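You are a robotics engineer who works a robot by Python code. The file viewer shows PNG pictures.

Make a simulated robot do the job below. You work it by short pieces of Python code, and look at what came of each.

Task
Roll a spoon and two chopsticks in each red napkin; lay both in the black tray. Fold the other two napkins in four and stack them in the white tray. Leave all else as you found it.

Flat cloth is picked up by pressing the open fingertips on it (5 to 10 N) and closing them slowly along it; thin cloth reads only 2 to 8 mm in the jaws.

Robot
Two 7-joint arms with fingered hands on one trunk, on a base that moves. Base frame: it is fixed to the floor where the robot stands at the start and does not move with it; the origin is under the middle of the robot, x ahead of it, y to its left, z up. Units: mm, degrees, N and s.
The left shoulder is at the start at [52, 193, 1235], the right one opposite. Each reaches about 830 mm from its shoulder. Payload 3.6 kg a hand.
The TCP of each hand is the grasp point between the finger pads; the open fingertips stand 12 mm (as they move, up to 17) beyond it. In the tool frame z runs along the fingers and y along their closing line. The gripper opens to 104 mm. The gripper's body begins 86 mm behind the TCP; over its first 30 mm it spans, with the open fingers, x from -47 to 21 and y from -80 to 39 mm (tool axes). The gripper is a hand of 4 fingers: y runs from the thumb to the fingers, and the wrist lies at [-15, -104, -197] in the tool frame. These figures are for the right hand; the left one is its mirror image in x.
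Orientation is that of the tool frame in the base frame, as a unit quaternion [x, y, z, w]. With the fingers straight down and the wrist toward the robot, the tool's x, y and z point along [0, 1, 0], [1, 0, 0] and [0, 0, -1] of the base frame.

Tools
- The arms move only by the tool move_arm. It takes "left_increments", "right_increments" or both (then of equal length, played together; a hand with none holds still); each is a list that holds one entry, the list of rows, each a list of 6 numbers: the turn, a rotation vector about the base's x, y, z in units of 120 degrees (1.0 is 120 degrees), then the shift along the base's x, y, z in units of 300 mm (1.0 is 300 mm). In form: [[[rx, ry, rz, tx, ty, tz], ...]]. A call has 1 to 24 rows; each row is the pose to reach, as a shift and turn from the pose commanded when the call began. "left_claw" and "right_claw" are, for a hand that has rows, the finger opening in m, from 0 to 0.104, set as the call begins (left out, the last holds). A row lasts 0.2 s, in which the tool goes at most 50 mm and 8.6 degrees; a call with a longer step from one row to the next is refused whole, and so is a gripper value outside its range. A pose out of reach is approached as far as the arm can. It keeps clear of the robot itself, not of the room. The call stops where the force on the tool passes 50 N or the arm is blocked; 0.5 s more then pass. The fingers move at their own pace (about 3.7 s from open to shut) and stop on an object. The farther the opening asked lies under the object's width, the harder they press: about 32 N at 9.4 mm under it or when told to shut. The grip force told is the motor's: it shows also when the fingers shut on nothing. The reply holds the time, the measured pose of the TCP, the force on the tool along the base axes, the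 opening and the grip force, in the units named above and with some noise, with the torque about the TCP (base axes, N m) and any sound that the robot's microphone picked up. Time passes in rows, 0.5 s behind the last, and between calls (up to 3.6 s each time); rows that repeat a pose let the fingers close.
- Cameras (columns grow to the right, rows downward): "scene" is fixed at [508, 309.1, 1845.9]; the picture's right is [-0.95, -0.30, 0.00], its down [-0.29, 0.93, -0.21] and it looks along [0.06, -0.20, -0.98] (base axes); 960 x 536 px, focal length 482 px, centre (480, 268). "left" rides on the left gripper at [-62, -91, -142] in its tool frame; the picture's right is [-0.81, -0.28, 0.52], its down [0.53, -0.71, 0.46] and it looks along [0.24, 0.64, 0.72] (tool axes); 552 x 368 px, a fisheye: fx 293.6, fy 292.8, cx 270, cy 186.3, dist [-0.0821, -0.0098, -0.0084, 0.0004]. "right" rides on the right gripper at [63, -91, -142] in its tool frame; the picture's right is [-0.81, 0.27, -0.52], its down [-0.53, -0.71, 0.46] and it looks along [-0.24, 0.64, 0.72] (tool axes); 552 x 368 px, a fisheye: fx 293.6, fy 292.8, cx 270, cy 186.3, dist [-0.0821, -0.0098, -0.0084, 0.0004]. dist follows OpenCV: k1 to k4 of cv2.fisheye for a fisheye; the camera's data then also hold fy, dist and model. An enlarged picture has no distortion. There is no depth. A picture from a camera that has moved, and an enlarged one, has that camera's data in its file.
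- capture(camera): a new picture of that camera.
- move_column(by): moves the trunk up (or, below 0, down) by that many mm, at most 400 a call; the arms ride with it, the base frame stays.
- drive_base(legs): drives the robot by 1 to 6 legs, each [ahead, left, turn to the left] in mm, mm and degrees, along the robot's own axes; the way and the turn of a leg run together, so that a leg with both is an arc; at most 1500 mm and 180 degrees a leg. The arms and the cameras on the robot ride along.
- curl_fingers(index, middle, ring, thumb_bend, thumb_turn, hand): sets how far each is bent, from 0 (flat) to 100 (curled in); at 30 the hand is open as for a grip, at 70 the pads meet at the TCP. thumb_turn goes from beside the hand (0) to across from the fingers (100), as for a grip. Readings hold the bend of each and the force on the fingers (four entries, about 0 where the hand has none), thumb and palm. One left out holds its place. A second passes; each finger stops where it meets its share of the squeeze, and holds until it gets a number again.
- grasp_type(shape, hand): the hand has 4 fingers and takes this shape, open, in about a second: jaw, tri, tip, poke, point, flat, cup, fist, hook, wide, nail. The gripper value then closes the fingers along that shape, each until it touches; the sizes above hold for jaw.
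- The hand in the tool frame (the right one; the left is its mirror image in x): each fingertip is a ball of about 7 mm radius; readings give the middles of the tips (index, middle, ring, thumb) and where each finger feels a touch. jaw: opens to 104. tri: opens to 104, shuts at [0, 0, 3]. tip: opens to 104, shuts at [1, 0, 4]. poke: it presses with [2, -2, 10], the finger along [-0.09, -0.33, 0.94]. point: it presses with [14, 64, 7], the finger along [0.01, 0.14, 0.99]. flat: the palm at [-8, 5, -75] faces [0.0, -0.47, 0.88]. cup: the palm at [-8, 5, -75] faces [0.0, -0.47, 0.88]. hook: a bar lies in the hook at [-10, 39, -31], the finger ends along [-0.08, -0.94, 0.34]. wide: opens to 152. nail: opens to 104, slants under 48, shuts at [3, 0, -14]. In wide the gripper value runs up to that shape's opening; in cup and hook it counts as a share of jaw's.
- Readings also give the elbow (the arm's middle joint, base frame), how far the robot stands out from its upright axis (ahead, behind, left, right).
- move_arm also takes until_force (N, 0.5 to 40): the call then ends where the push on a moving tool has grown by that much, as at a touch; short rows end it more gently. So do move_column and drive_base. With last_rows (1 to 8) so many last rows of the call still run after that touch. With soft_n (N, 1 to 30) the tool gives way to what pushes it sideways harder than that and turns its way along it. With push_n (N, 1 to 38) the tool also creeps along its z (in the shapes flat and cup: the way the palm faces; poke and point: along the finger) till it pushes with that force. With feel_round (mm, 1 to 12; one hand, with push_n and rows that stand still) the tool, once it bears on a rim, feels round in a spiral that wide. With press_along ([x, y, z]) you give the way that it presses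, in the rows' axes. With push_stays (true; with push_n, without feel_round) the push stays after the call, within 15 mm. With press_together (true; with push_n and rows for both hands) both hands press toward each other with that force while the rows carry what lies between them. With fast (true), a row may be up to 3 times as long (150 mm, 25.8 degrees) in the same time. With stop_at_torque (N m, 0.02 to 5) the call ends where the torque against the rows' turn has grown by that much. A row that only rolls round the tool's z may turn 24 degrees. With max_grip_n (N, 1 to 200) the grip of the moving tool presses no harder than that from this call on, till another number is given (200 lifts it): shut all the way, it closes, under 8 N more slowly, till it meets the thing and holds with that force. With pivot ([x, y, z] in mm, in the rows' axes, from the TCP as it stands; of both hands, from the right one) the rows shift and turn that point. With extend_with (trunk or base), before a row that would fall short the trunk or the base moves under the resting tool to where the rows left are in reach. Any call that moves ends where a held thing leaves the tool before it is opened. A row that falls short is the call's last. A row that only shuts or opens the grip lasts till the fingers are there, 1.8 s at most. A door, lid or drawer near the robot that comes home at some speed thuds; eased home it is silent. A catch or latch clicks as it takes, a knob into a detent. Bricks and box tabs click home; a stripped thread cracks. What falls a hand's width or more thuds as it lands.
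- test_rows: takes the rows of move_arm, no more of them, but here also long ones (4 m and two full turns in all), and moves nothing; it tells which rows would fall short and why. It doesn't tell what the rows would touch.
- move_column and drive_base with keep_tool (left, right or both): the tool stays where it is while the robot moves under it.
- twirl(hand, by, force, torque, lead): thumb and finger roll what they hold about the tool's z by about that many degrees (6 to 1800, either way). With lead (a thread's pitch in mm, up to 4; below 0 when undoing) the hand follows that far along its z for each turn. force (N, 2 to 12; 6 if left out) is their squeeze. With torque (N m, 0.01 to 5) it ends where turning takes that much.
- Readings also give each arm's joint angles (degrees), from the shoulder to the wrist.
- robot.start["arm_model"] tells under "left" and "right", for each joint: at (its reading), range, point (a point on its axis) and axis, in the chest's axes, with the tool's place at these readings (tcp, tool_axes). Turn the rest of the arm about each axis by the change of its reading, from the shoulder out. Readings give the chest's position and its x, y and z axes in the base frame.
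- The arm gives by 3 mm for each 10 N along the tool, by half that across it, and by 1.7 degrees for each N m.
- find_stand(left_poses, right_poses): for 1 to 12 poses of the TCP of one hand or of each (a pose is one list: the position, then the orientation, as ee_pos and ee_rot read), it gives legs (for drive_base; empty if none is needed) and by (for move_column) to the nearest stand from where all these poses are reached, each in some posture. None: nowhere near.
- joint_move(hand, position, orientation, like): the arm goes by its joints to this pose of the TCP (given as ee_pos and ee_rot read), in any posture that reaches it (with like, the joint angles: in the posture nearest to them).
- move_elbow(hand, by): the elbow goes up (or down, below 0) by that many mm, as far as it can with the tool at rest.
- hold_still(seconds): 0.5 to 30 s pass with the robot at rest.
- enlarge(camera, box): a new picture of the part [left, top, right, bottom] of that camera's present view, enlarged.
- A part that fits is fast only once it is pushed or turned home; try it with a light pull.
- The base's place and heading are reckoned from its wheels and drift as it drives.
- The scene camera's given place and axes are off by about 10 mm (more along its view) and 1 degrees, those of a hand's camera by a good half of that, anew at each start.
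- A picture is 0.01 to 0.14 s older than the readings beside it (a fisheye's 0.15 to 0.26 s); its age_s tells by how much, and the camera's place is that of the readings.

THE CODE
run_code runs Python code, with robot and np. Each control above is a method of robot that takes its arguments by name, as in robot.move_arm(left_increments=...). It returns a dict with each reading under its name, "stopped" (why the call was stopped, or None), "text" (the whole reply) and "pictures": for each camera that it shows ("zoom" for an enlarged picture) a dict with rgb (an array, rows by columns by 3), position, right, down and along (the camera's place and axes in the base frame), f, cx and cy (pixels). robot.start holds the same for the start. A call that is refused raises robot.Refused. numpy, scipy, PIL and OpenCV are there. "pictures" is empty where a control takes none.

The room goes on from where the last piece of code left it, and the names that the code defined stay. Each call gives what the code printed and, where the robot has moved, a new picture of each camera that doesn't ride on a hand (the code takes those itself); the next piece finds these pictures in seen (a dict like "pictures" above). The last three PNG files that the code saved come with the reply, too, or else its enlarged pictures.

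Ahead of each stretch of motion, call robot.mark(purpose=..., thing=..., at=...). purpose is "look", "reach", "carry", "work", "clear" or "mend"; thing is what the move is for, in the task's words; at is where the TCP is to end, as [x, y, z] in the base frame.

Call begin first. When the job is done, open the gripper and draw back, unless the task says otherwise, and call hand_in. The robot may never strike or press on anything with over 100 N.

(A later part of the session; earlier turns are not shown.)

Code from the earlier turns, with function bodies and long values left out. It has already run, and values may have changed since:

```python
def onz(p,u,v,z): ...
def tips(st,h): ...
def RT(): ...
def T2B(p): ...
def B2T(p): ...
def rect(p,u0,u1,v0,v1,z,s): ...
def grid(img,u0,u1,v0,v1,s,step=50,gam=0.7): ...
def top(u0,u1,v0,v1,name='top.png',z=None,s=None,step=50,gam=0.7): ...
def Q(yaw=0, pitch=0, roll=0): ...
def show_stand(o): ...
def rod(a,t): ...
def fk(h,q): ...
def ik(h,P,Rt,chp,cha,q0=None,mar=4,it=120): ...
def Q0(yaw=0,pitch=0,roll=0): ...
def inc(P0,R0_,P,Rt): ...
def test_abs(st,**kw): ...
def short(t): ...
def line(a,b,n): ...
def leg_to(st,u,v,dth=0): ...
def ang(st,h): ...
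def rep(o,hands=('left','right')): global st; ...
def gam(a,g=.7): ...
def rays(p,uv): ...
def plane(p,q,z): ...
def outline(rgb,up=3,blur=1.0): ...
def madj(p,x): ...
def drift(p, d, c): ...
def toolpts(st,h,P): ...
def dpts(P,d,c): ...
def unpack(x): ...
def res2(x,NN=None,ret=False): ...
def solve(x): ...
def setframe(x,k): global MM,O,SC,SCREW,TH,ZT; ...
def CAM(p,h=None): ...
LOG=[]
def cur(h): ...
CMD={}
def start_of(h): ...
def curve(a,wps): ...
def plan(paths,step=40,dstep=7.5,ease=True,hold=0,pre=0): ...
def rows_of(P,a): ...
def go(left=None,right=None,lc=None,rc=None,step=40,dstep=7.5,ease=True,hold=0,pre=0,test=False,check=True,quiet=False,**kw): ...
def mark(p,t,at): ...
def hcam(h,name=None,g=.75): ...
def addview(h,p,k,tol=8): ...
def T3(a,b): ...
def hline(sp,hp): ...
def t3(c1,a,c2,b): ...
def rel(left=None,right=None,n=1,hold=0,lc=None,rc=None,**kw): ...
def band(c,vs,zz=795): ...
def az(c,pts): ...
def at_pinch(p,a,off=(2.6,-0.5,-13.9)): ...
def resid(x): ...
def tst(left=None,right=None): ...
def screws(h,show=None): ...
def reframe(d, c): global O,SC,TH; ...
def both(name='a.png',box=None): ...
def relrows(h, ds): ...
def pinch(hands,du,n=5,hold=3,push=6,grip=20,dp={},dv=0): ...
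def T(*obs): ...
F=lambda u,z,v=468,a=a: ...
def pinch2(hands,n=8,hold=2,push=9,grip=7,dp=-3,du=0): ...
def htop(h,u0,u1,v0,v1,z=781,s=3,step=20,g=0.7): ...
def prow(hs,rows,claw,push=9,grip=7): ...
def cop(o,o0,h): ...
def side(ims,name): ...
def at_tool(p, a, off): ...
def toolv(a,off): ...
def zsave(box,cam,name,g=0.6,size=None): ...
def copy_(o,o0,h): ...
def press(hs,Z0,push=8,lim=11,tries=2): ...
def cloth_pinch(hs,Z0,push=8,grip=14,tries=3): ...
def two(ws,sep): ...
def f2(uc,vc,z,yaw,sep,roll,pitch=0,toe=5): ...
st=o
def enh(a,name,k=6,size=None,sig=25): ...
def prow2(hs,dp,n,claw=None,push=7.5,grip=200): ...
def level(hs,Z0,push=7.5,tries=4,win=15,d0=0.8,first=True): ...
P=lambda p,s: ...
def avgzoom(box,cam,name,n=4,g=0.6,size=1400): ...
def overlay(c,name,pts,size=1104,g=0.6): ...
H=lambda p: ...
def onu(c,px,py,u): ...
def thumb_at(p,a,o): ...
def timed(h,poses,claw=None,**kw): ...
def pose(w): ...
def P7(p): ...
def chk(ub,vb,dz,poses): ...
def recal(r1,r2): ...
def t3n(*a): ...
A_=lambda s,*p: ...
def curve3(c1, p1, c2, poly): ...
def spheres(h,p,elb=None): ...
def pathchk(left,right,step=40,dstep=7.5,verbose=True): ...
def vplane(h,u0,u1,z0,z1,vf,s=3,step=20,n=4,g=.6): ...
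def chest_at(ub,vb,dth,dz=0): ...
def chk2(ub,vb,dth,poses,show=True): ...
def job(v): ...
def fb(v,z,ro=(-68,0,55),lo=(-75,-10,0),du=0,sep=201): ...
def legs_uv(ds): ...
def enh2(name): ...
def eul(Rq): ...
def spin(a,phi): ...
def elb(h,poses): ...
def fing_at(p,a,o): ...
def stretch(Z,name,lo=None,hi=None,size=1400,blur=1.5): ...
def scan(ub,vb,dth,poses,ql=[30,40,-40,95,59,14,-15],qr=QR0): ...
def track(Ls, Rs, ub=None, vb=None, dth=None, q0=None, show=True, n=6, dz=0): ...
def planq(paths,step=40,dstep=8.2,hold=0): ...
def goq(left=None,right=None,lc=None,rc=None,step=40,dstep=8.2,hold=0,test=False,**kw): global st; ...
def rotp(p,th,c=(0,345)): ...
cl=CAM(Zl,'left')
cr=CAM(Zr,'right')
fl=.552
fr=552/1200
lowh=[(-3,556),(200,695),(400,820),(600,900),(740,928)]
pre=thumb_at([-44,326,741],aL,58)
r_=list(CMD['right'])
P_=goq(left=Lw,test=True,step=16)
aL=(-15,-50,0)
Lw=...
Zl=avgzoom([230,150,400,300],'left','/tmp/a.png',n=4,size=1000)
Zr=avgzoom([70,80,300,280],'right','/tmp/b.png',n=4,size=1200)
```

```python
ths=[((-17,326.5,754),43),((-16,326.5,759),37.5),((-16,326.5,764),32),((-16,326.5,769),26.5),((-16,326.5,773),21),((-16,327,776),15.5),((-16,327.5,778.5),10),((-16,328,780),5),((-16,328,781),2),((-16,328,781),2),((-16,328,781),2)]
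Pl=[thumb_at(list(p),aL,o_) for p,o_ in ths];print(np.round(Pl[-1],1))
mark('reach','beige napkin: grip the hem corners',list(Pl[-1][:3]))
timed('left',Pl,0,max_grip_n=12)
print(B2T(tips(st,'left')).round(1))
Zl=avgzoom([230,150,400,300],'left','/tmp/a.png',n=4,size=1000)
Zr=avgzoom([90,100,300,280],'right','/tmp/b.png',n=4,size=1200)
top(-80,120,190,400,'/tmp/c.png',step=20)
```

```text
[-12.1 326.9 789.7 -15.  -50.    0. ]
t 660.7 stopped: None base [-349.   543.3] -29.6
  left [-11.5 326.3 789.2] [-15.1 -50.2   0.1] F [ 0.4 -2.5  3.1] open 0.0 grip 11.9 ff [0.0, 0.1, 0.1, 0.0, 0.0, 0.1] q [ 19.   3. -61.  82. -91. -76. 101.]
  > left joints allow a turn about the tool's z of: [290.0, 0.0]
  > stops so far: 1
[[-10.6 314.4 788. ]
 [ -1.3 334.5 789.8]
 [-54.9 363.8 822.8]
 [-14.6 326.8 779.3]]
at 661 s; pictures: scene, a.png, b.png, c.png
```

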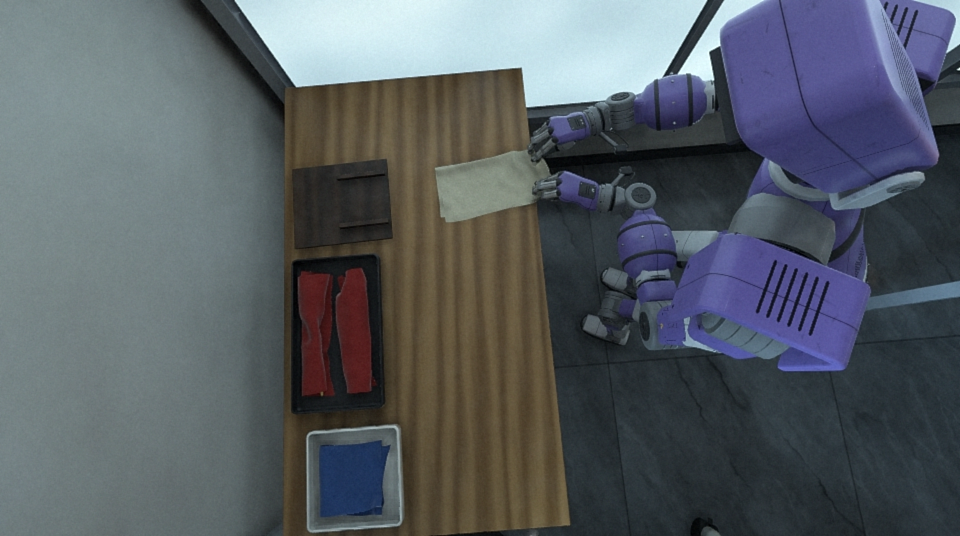

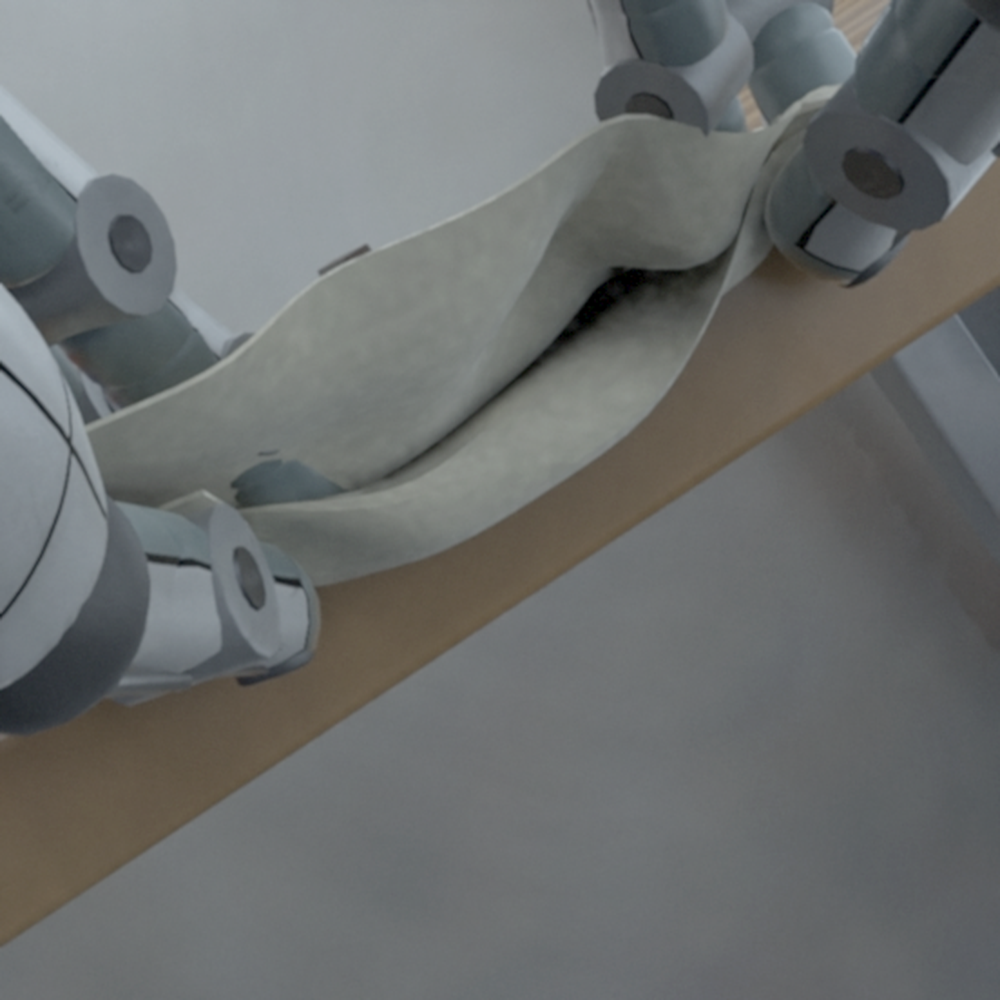

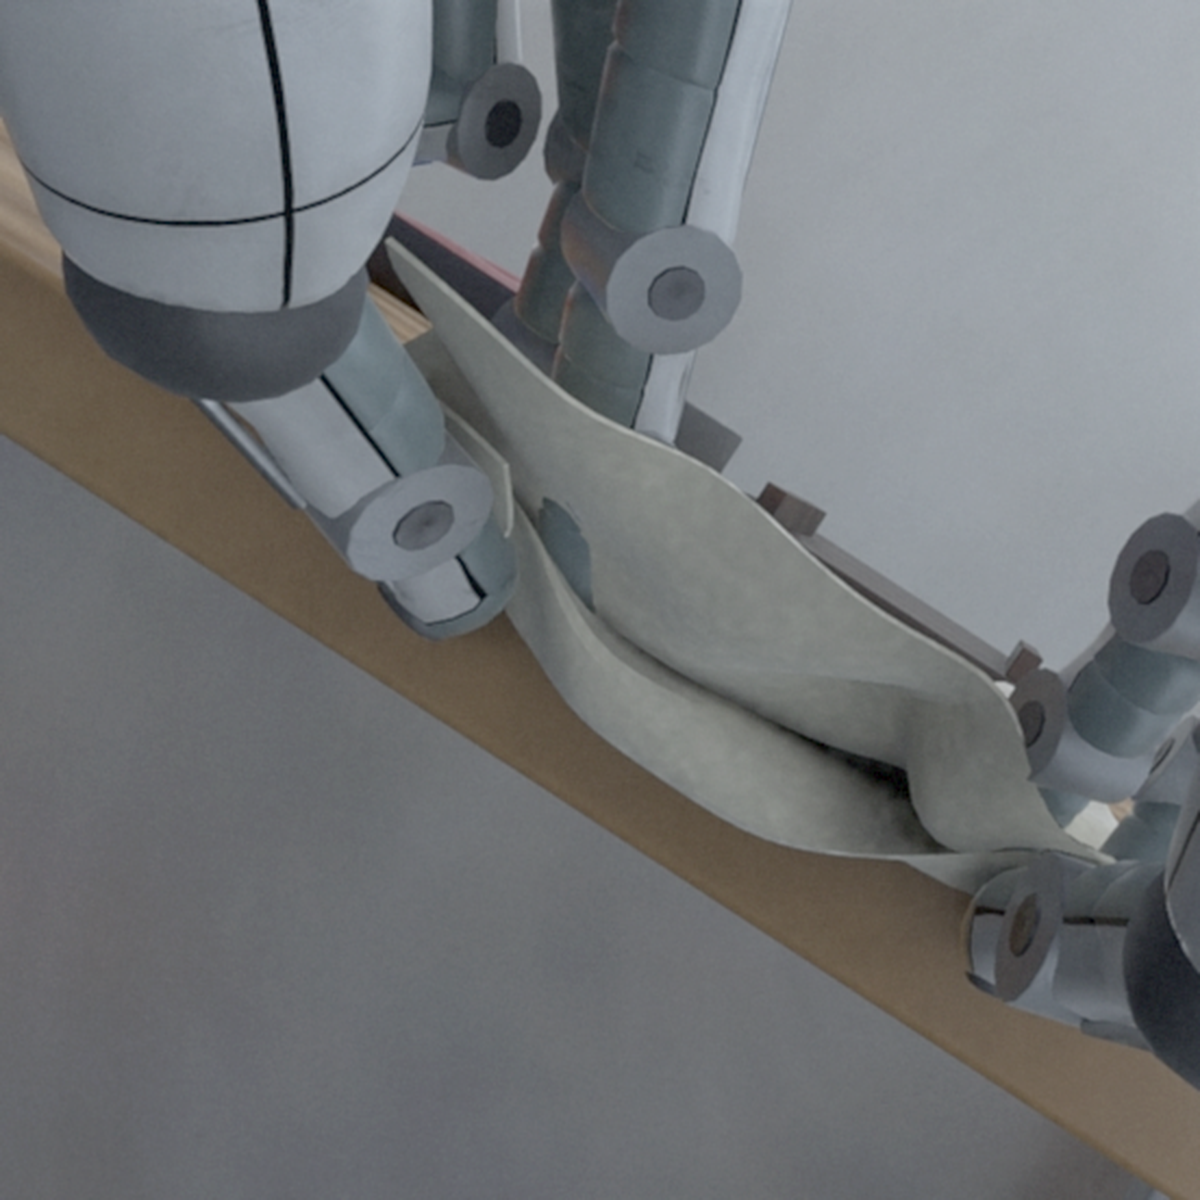

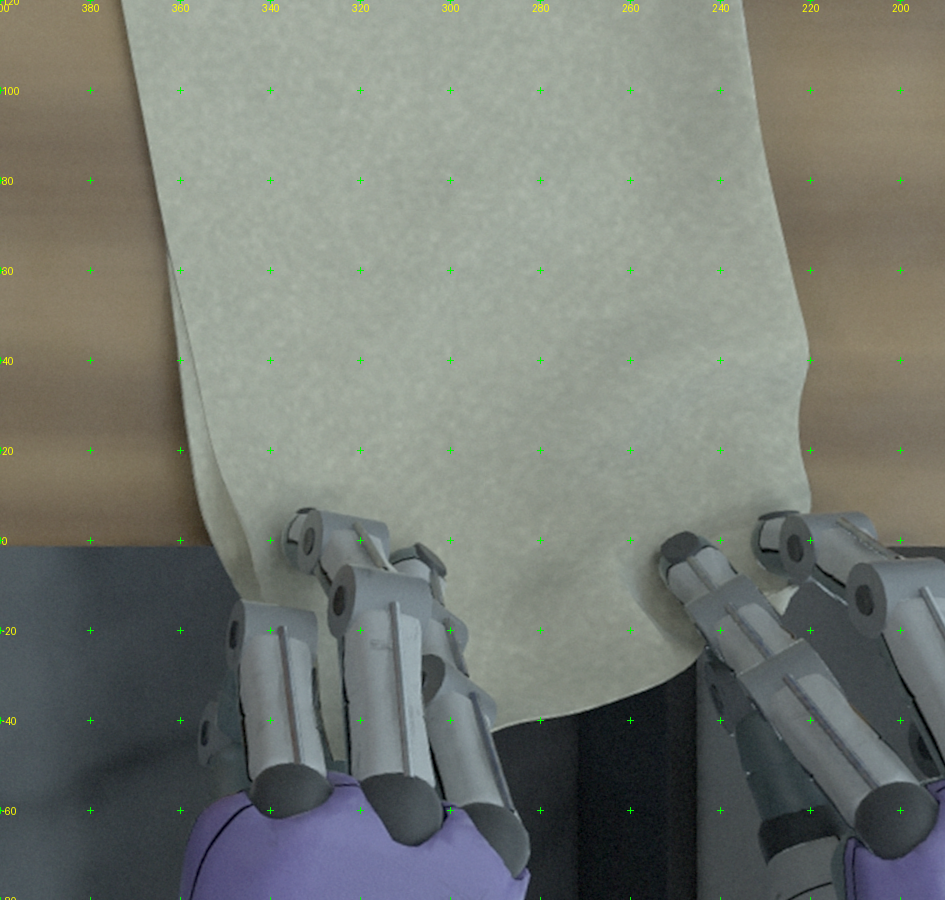

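```python
hd=-29.6;cu,cv=-349+365*np.cos(np.radians(hd)),543.3+365*np.sin(np.radians(hd));print(cu,cv)
W=[f2(-7,285,815,-3,85,2,-48,13.5),f2(0,296,880,-9,84.5,5,-38,11),f2(-8,325,965,-19,84,9,-24,8),f2(cu,cv,1045,hd,84,11,-14,6)]
Lw=[w[0] for w in W];Rw=[w[1] for w in W];print(np.round(Lw),np.round(Rw))
track([cur('left')]+Lw,[cur('right')]+Rw,n=4)
P_=goq(left=Lw,right=Rw,step=20,test=True)
```

```text
-31.634350730595088 363.01121869675563
[[  -5.  327.  815.  -16.  -48.   -2.]
 [   7.  338.  880.  -20.  -38.   -5.]
 [   6.  365.  965.  -27.  -24.   -9.]
 [ -11.  400. 1045.  -36.  -14.  -11.]] [[  -9.  243.  815.   10.  -48.    2.]
 [  -7.  254.  880.    2.  -38.    5.]
 [ -22.  285.  965.  -11.  -24.    9.]
 [ -52.  326. 1045.  -24.  -14.   11.]]
  0 err 0 ev 202 gap 4 L [ 18   7 -60  93 -86 -72  94] R [ 15  36 -29  97 -24  17  51] [-488.  202.  971.]
  1 err 0 ev 135 gap 3 L [ 17  11 -54 117 -64 -67  70] R [ 25  50 -43 120 -17 -16  61] [-481.  135. 1020.]
  2 err 0 ev 106 gap 1 L [ 23  13 -44 142 -28 -84  43] R [ 43  50 -50 142   6 -61  59] [-429.  106. 1038.]
  3 err 39 ev 59 gap -3 L [  34  -22  -20  142  -20 -114   -1] R [ 121   39 -102  142   45  -81  106] [-261.   70. 1270.]
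16 rows: left hand would fall short: row 12, 13, 14, 15, 16 (row 12: joint 4 at its end (1 is at the shoulder); short by 15.0 mm and 2.0 degrees; no clear posture reaches the last pose from here; it does with the base 0.0 mm ahead and 100.0 to the left; it does with th
at 661 s; pictures: scene
```

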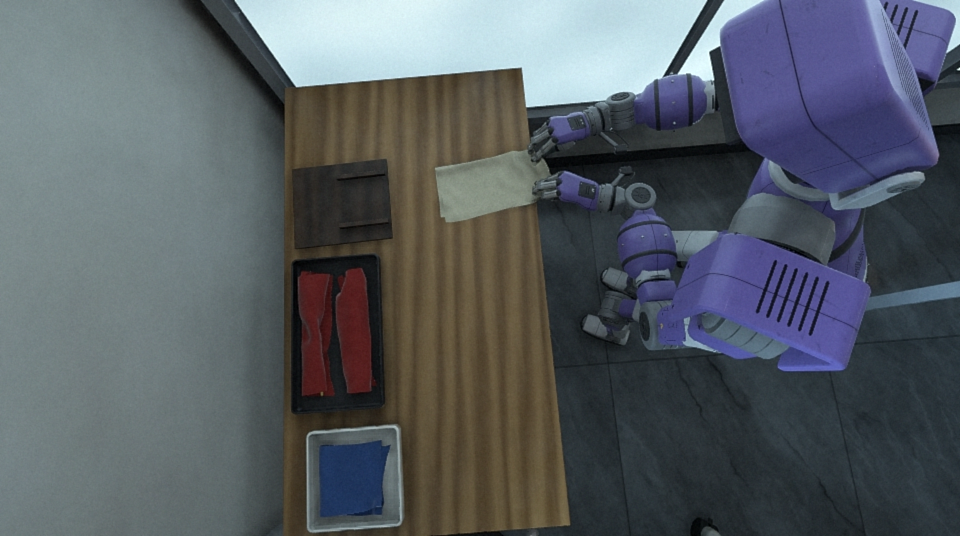

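```python
cu,cv=-349+452*np.cos(np.radians(hd)),543.3+452*np.sin(np.radians(hd));print(cu,cv)
W=[f2(-6,285,815,-3,85,2,-48,13.5),f2(12,291,880,-9,84.5,5,-38,11),f2(32,305,965,-19,84,9,-25,8),f2(cu,cv,1048,hd,84,11,-16,6)]
Lw=[w[0] for w in W];Rw=[w[1] for w in W]
q_=track([cur('left')]+Lw,[cur('right')]+Rw,n=4)
P_=goq(left=Lw,right=Rw,step=20,test=True)
for ub in(-490,-475):
    W2=[f2(ub+452,845,1048,0,84,11,-16,6),f2(-40,845,950,0,84,11,-14,6),f2(-25,845,850,0,84,11,-14,6),f2(110,845,830,0,84,11,-14,6),f2(225,845,825,0,84,11,-18,6),f2(150,845,910,0,84,11,-14,6),f2(0,845,815,0,84,11,-10,6),f2(-10,845,790,0,84,0,-50,13.5)]
    print(ub);track([w[0] for w in W2],[w[1] for w in W2],ub,845,0,q0=q_,n=3)
```

```text
44.011708136359005 320.03827630392755
  0 err 0 ev 202 gap 4 L [ 18   7 -60  93 -86 -71  94] R [ 16  36 -29  97 -24  17  51] [-487.  202.  971.]
  1 err 0 ev 130 gap 3 L [ 18  11 -53 116 -62 -67  70] R [ 29  50 -45 118 -16 -16  61] [-469.  130. 1020.]
  2 err 0 ev 97 gap 1 L [ 29  13 -41 135 -22 -81  44] R [ 51  49 -53 134   9 -57  59] [-402.   97. 1047.]
  3 err 0 ev 98 gap -2 L [  46   11  -26  139    9 -102   33] R [ 67  35 -50 138  22 -93  65] [-303.  109. 1057.]
15 rows: every row is in reach
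-490
  0 err 0 ev 478 gap -3 L [ 32  16 -28 133   4 -83  33] R [ 55  38 -56 132  11 -79  66] [-282.  478. 1025.]
  1 err 0 ev 478 gap -3 L [ 24  17 -29 118   0 -62  34] R [ 47  37 -60 117   0 -62  69] [-311.  485. 1001.]
  2 err 0 ev 499 gap -3 L [ 45  11 -29  86   9 -50  28] R [ 62  26 -61  85  12 -46  59] [-239.  537. 1020.]
  3 err 0 ev 557 gap -2 L [ 67   3 -32  44  19 -28  18] R [ 76  10 -65  43  25 -23  46] [-178.  620. 1063.]
  4 err 0 ev 537 gap -3 L [ 56  11 -29  85  15 -59  27] R [ 73  26 -61  84  24 -51  55] [-202.  537. 1063.]
  5 err 0 ev 495 gap -5 L [ 30  17 -31 107   4 -59  35] R [ 53  34 -64 107   5 -57  69] [-288.  495. 1007.]
  6 err 0 ev 498 gap -6 L [  6 -10  -5  92 -52  13  40] R [ 29  27 -59  91 -84 -42 113] [-385.  530.  950.]
-475
  0 err 0 ev 475 gap -3 L [ 30  16 -29 135   3 -84  34] R [ 54  39 -57 135   9 -81  67] [-273.  475. 1023.]
  1 err 0 ev 474 gap -3 L [ 22  18 -30 120  -1 -62  35] R [ 46  38 -61 120  -2 -63  70] [-303.  480. 1000.]
  2 err 0 ev 493 gap -3 L [ 43  12 -30  89   8 -51  30] R [ 60  27 -61  89  11 -47  61] [-232.  529. 1018.]
  3 err 0 ev 548 gap -2 L [ 63   5 -32  52  16 -32  22] R [ 73  14 -64  51  20 -26  51] [-172.  602. 1052.]
  4 err 0 ev 529 gap -3 L [ 54  12 -29  89  14 -61  28] R [ 72  27 -61  89  22 -53  56] [-194.  529. 1059.]
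  5 err 0 ev 491 gap -5 L [ 28  18 -32 110   3 -60  36] R [ 51  36 -65 109   3 -58  70] [-280.  491. 1006.]
  6 err 0 ev 493 gap -6 L [  3 -11  -4  94 -54  15  41] R [ 29  29 -61  93 -84 -44 113] [-375.  523.  952.]
at 661 s; pictures: scene
```

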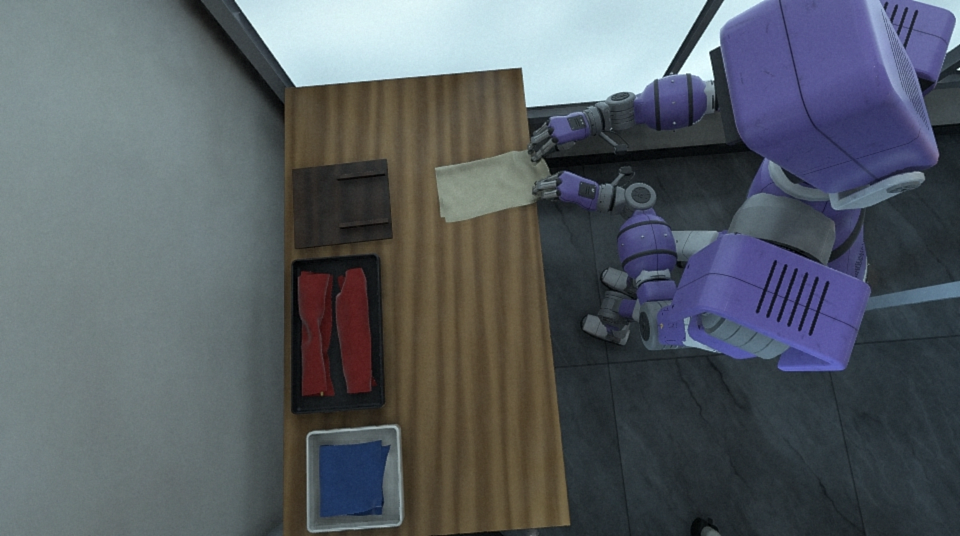

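```python
mark('carry','beige napkin: lift the folded strip',[cu,cv,1048])
goq(left=Lw[:2],right=Rw[:2],step=16)
print(B2T(tips(st,'left')).round(1),B2T(tips(st,'right')).round(1))
both('/tmp/a.png',[90,150,330,330])
top(-80,280,170,440,'/tmp/c.png',step=20)
```

```text
t 662.7 stopped: None base [-349.   543.3] -29.6
  left [ 19.2 332.8 878.7] [-20.3 -37.9  -4.8] F [-0.2 -0.5 -1.1] open 0.0 grip 11.8 ff [0.0, 0.0, 0.0, 0.0, 0.1, 0.1] q [ 19.  12. -54. 116. -62. -67.  70.]
  right [  5.4 249.9 880.6] [  2.3 -38.    4.7] F [-0.   0.5 -0.7] open 0.0 grip 11.6 ff [0.0, 0.0, 0.0, 0.0, 0.1, 0.0] q [ 28.  49. -44. 118. -15. -16.  59.]
  > left joints allow a turn about the tool's z of: [330.0, -20.0]
  > right joints allow a turn about the tool's z of: [70.0, -280.0]
  > stops so far: 1
[[ 18.8 322.2 877.2]
 [ 29.3 341.  876.3]
 [-10.5 376.  926.8]
 [ 14.  334.  869.7]] [[  5.6 259.4 878.2]
 [  3.6 238.1 875.3]
 [-35.3 217.9 928.9]
 [ -4.9 250.7 870.5]]
at 663 s; pictures: scene, a.png, c.png
```

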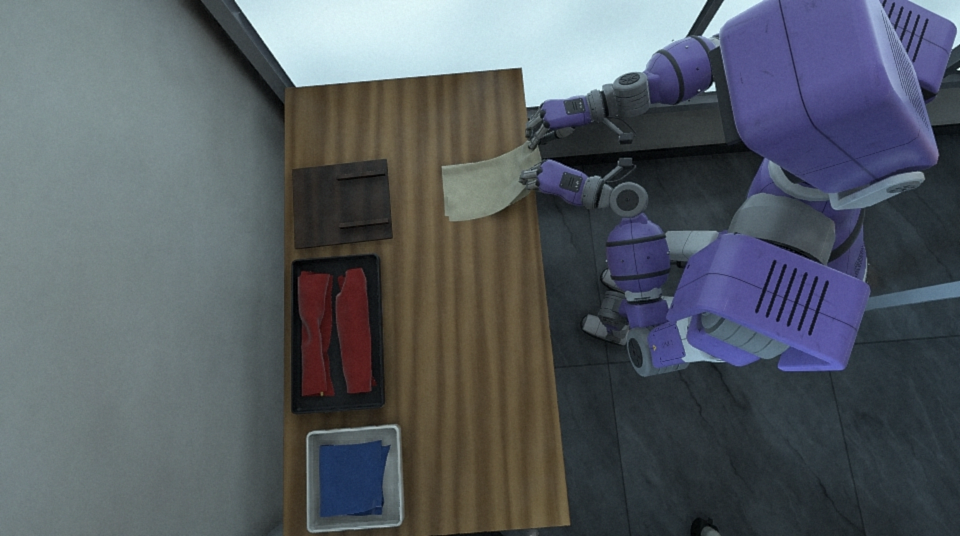

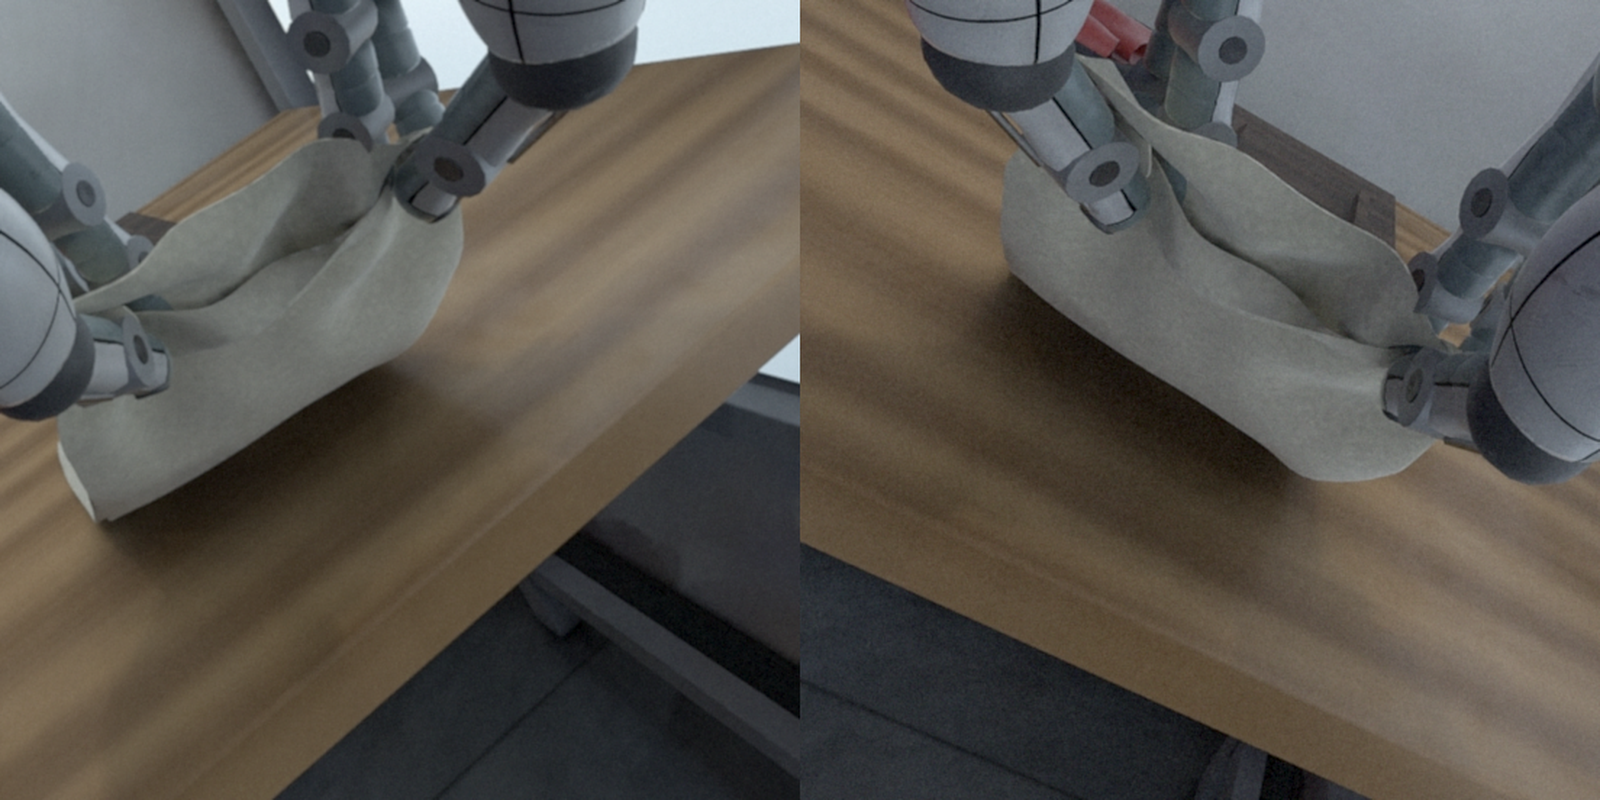

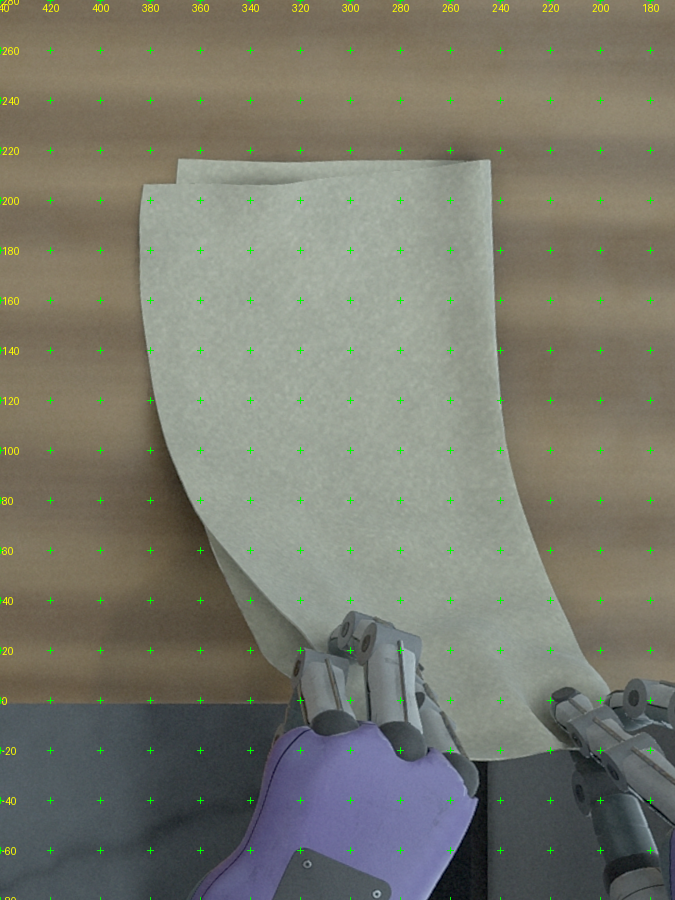

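```python
goq(left=Lw[2:],right=Rw[2:],step=20)
print(B2T(np.array(st['right_elbow'])).round())
both('/tmp/a.png')
print(leg_to(st,-485,845,0))
```

```text
t 665.2 stopped: None base [-349.   543.3] -29.6
  left [  64.6  356.9 1046.9] [-35.9 -16.  -11. ] F [-0.6 -0.4 -0.5] open 0.0 grip 12.1 ff [0.1, 0.0, 0.1, 0.1, 0.0, 0.0] q [  46.   13.  -26.  139.   10. -101.   34.]
  right [  22.6  284.2 1048.9] [-23.6 -16.2  10.9] F [-0.2 -0.2 -0.7] open 0.0 grip 12.3 ff [0.1, 0.0, 0.1, 0.1, 0.0, 0.1] q [ 66.  34. -49. 139.  22. -93.  64.]
  > left joints allow a turn about the tool's z of: [250.0, -40.0]
  > right joints allow a turn about the tool's z of: [30.0, -250.0]
  > stops so far: 1
[-303.  111. 1055.]
[-210.83043336505222, 259.87382314522216, 29.58325944069995]
at 666 s; pictures: scene, a.png
```

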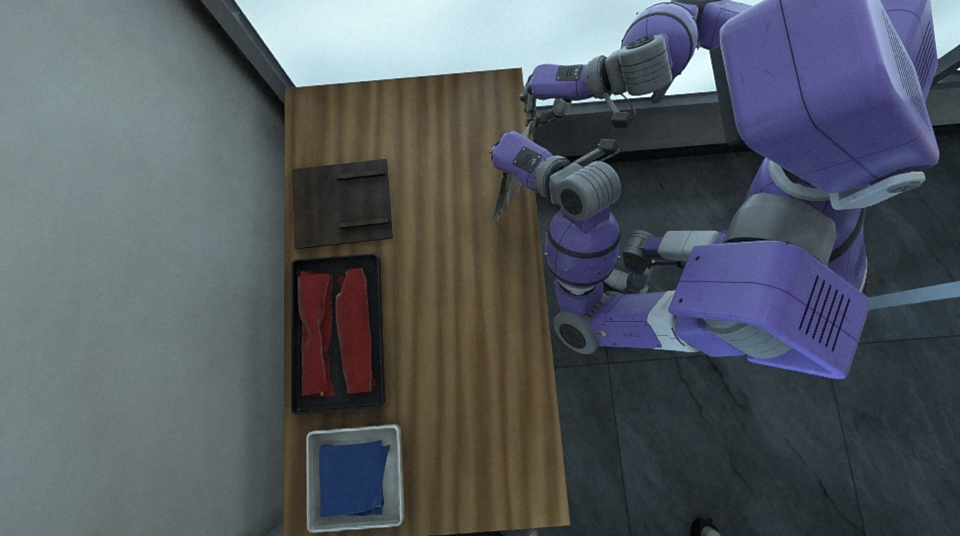

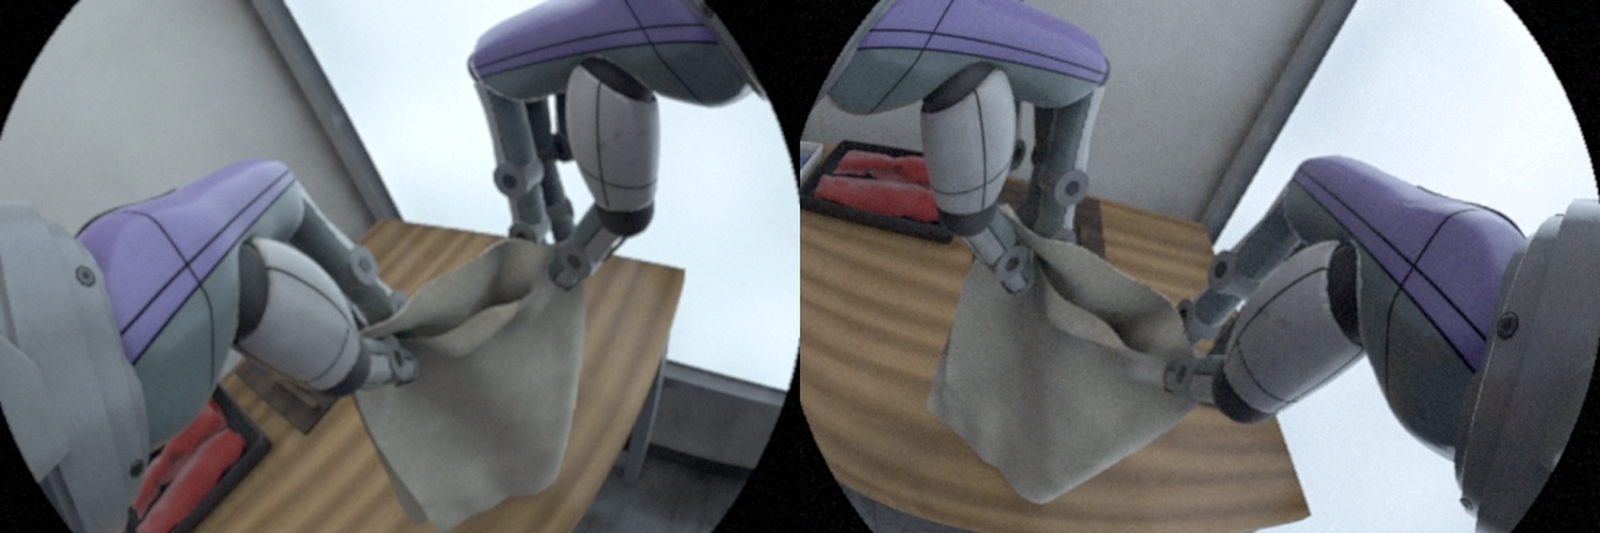

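```python
mark('carry','beige napkin: to the table edge before the white tray',[-33,845,1048])
o=robot.drive_base(legs=[leg_to(st,-485,845,0)]);LOG.append(o);CMD.clear();rep(o,['left','right'])
r1=screws('left','/tmp/b.png');r2=screws('right','/tmp/c.png')
both('/tmp/a.png')
```

```text
t 669.7 stopped: None base [-477.2  840.7] -0.3
  left [ -26.9  887.7 1046.5] [ -6.2 -16.1 -11. ] F [-0.1 -0.4 -0.4] open 0.0 grip 12.1 ff [0.1, 0.0, 0.1, 0.0, 0.1, 0.0] q [  46.   13.  -26.  139.   10. -101.   34.]
  right [ -28.1  803.6 1048.7] [  6.  -16.2  10.9] F [-0.3 -0.2 -0.8] open 0.0 grip 12.0 ff [0.0, 0.0, 0.1, 0.0, 0.1, 0.0] q [ 66.  35. -49. 139.  22. -93.  64.]
  > stops so far: 1
left seen - told [-2.2  1.5  0. ] score 7.8 at [ -66.3  929.1 1157.6]
right seen - told [-2.   1.8  0. ] score 12.0 at [ -67.9  762.9 1159.8]
at 671 s; pictures: scene, b.png, c.png, a.png
```

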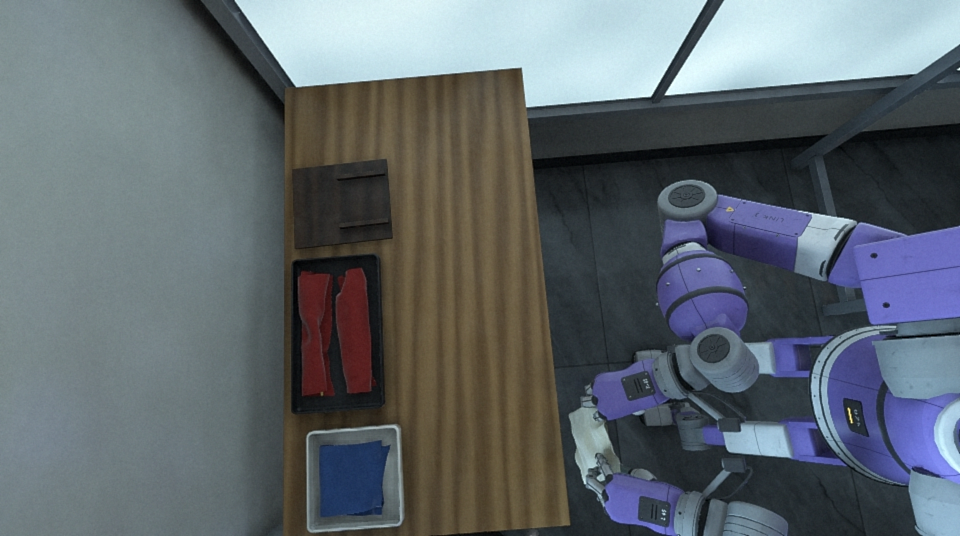

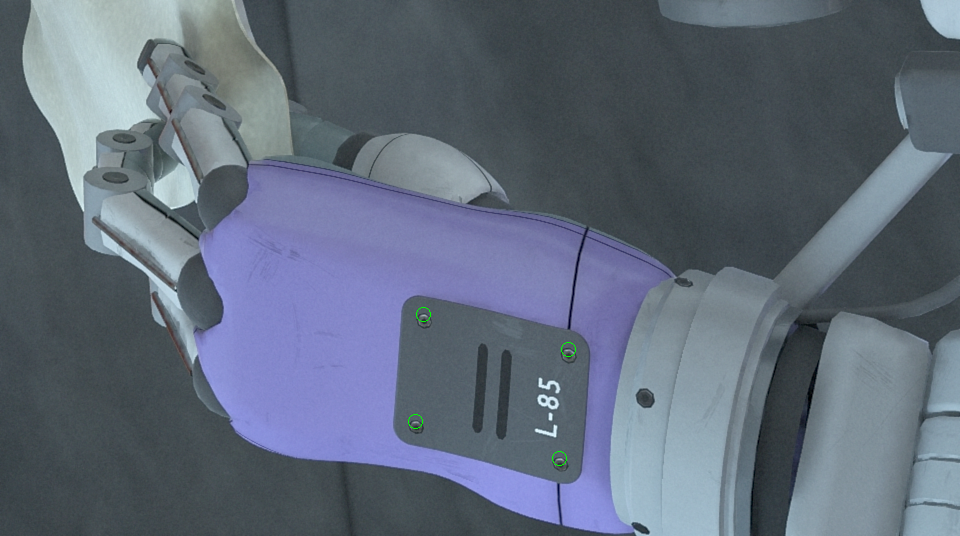

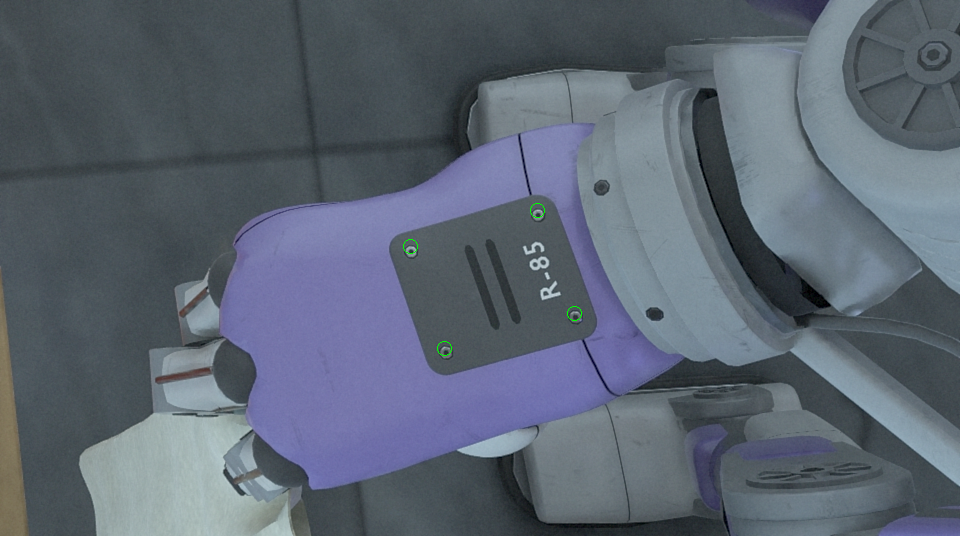

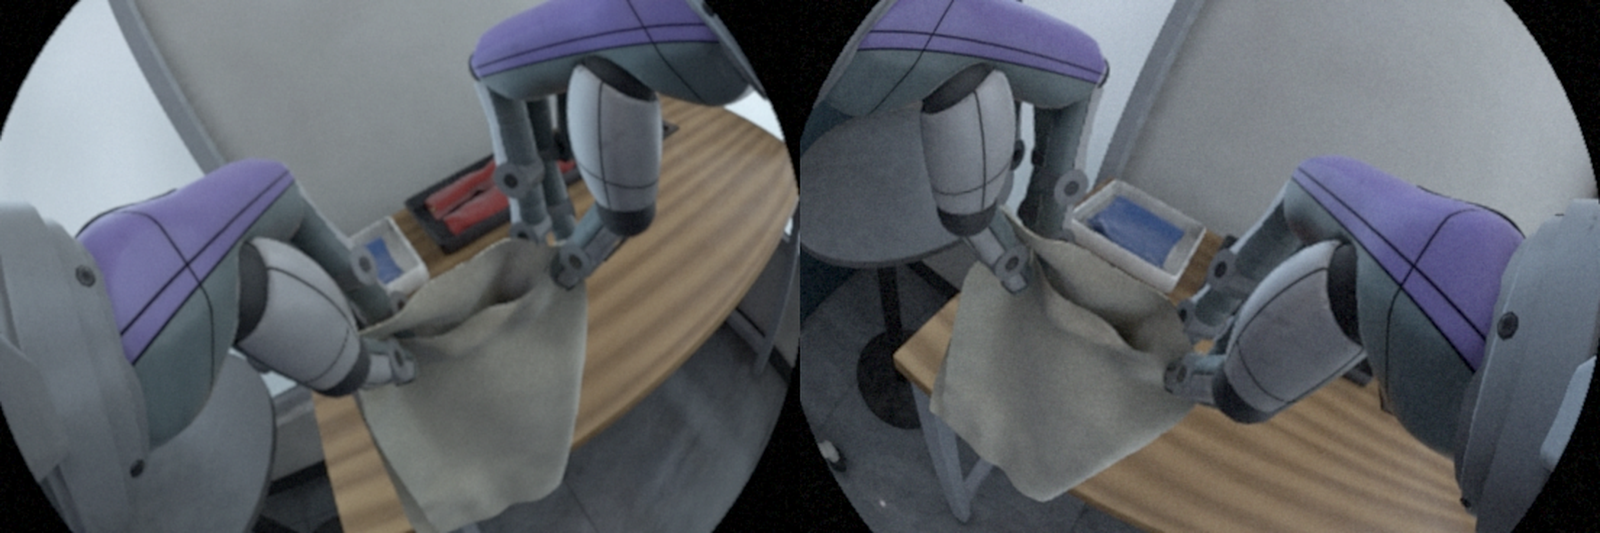

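```python
recal(r1,r2);CMD.clear()
top(-150,100,720,980,'/tmp/a.png',z=797,step=20)
print(cur('left'),cur('right'))
W=[f2(-38,845,1000,0,84,11,-15,6),f2(-38,845,920,0,84,11,-14,6),f2(-24,845,852,0,84,11,-14,6),f2(30,845,834,0,84,11,-14,6),f2(110,845,830,0,84,11,-14,6)]
Lw=[w[0] for w in W];Rw=[w[1] for w in W]
P_=goq(left=Lw,right=Rw,step=20,test=True)
```

```text
shift [-2.5  0.8] turn 0.05131252644896733
[ -29.   889.4 1046.5   -6.2  -16.1  -11. ] [ -30.1  805.3 1048.7    6.1  -16.2   10.9]
18 rows: every row is in reach
at 671 s; pictures: scene, a.png
```

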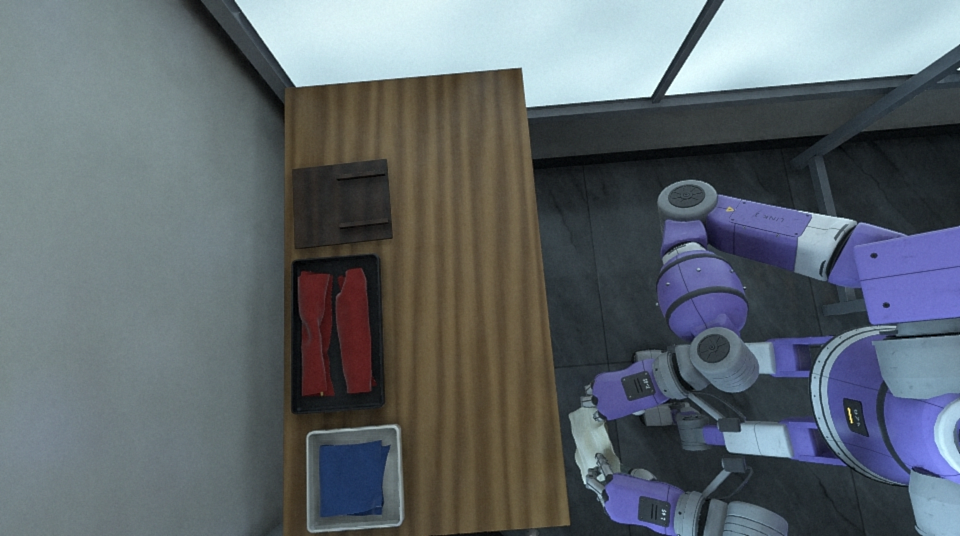

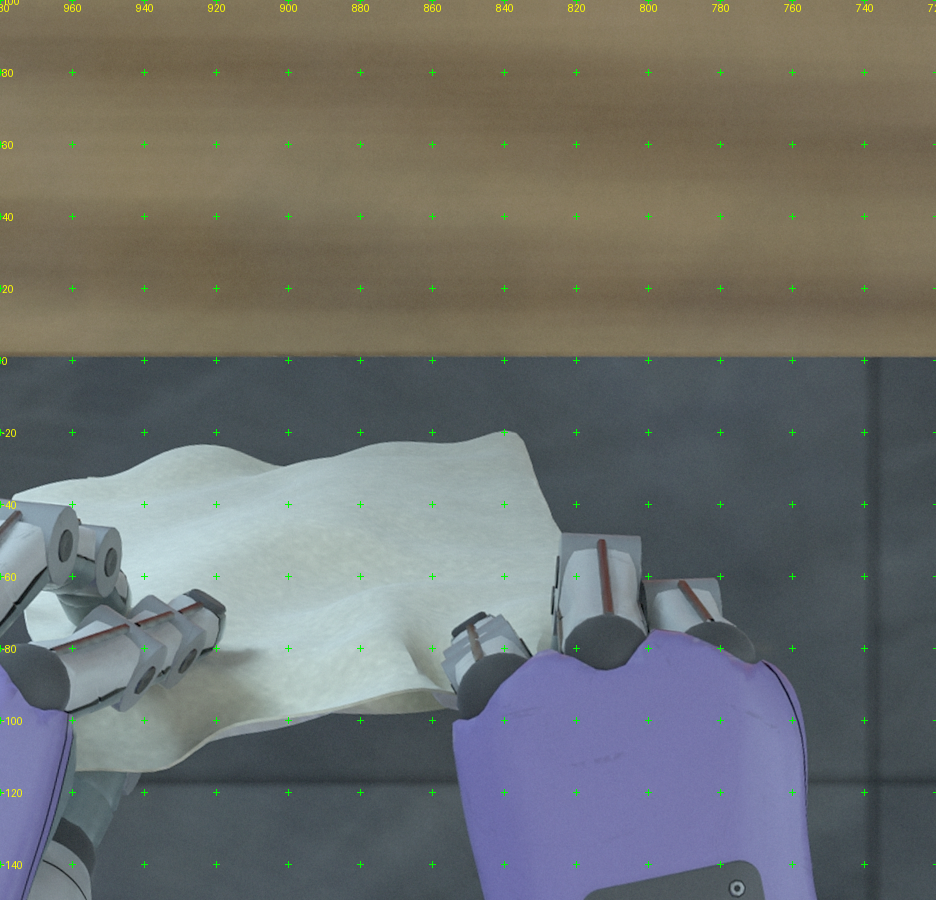

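```python
Zl=avgzoom([230,160,430,368],'left','/tmp/a.png',n=4,size=1000)
Zr=avgzoom([70,130,300,360],'right','/tmp/b.png',n=4,size=1000)
top(-150,30,780,1060,'/tmp/c.png',z=797,step=20)
```

```text
at 671 s; pictures: a.png, b.png, c.png
```

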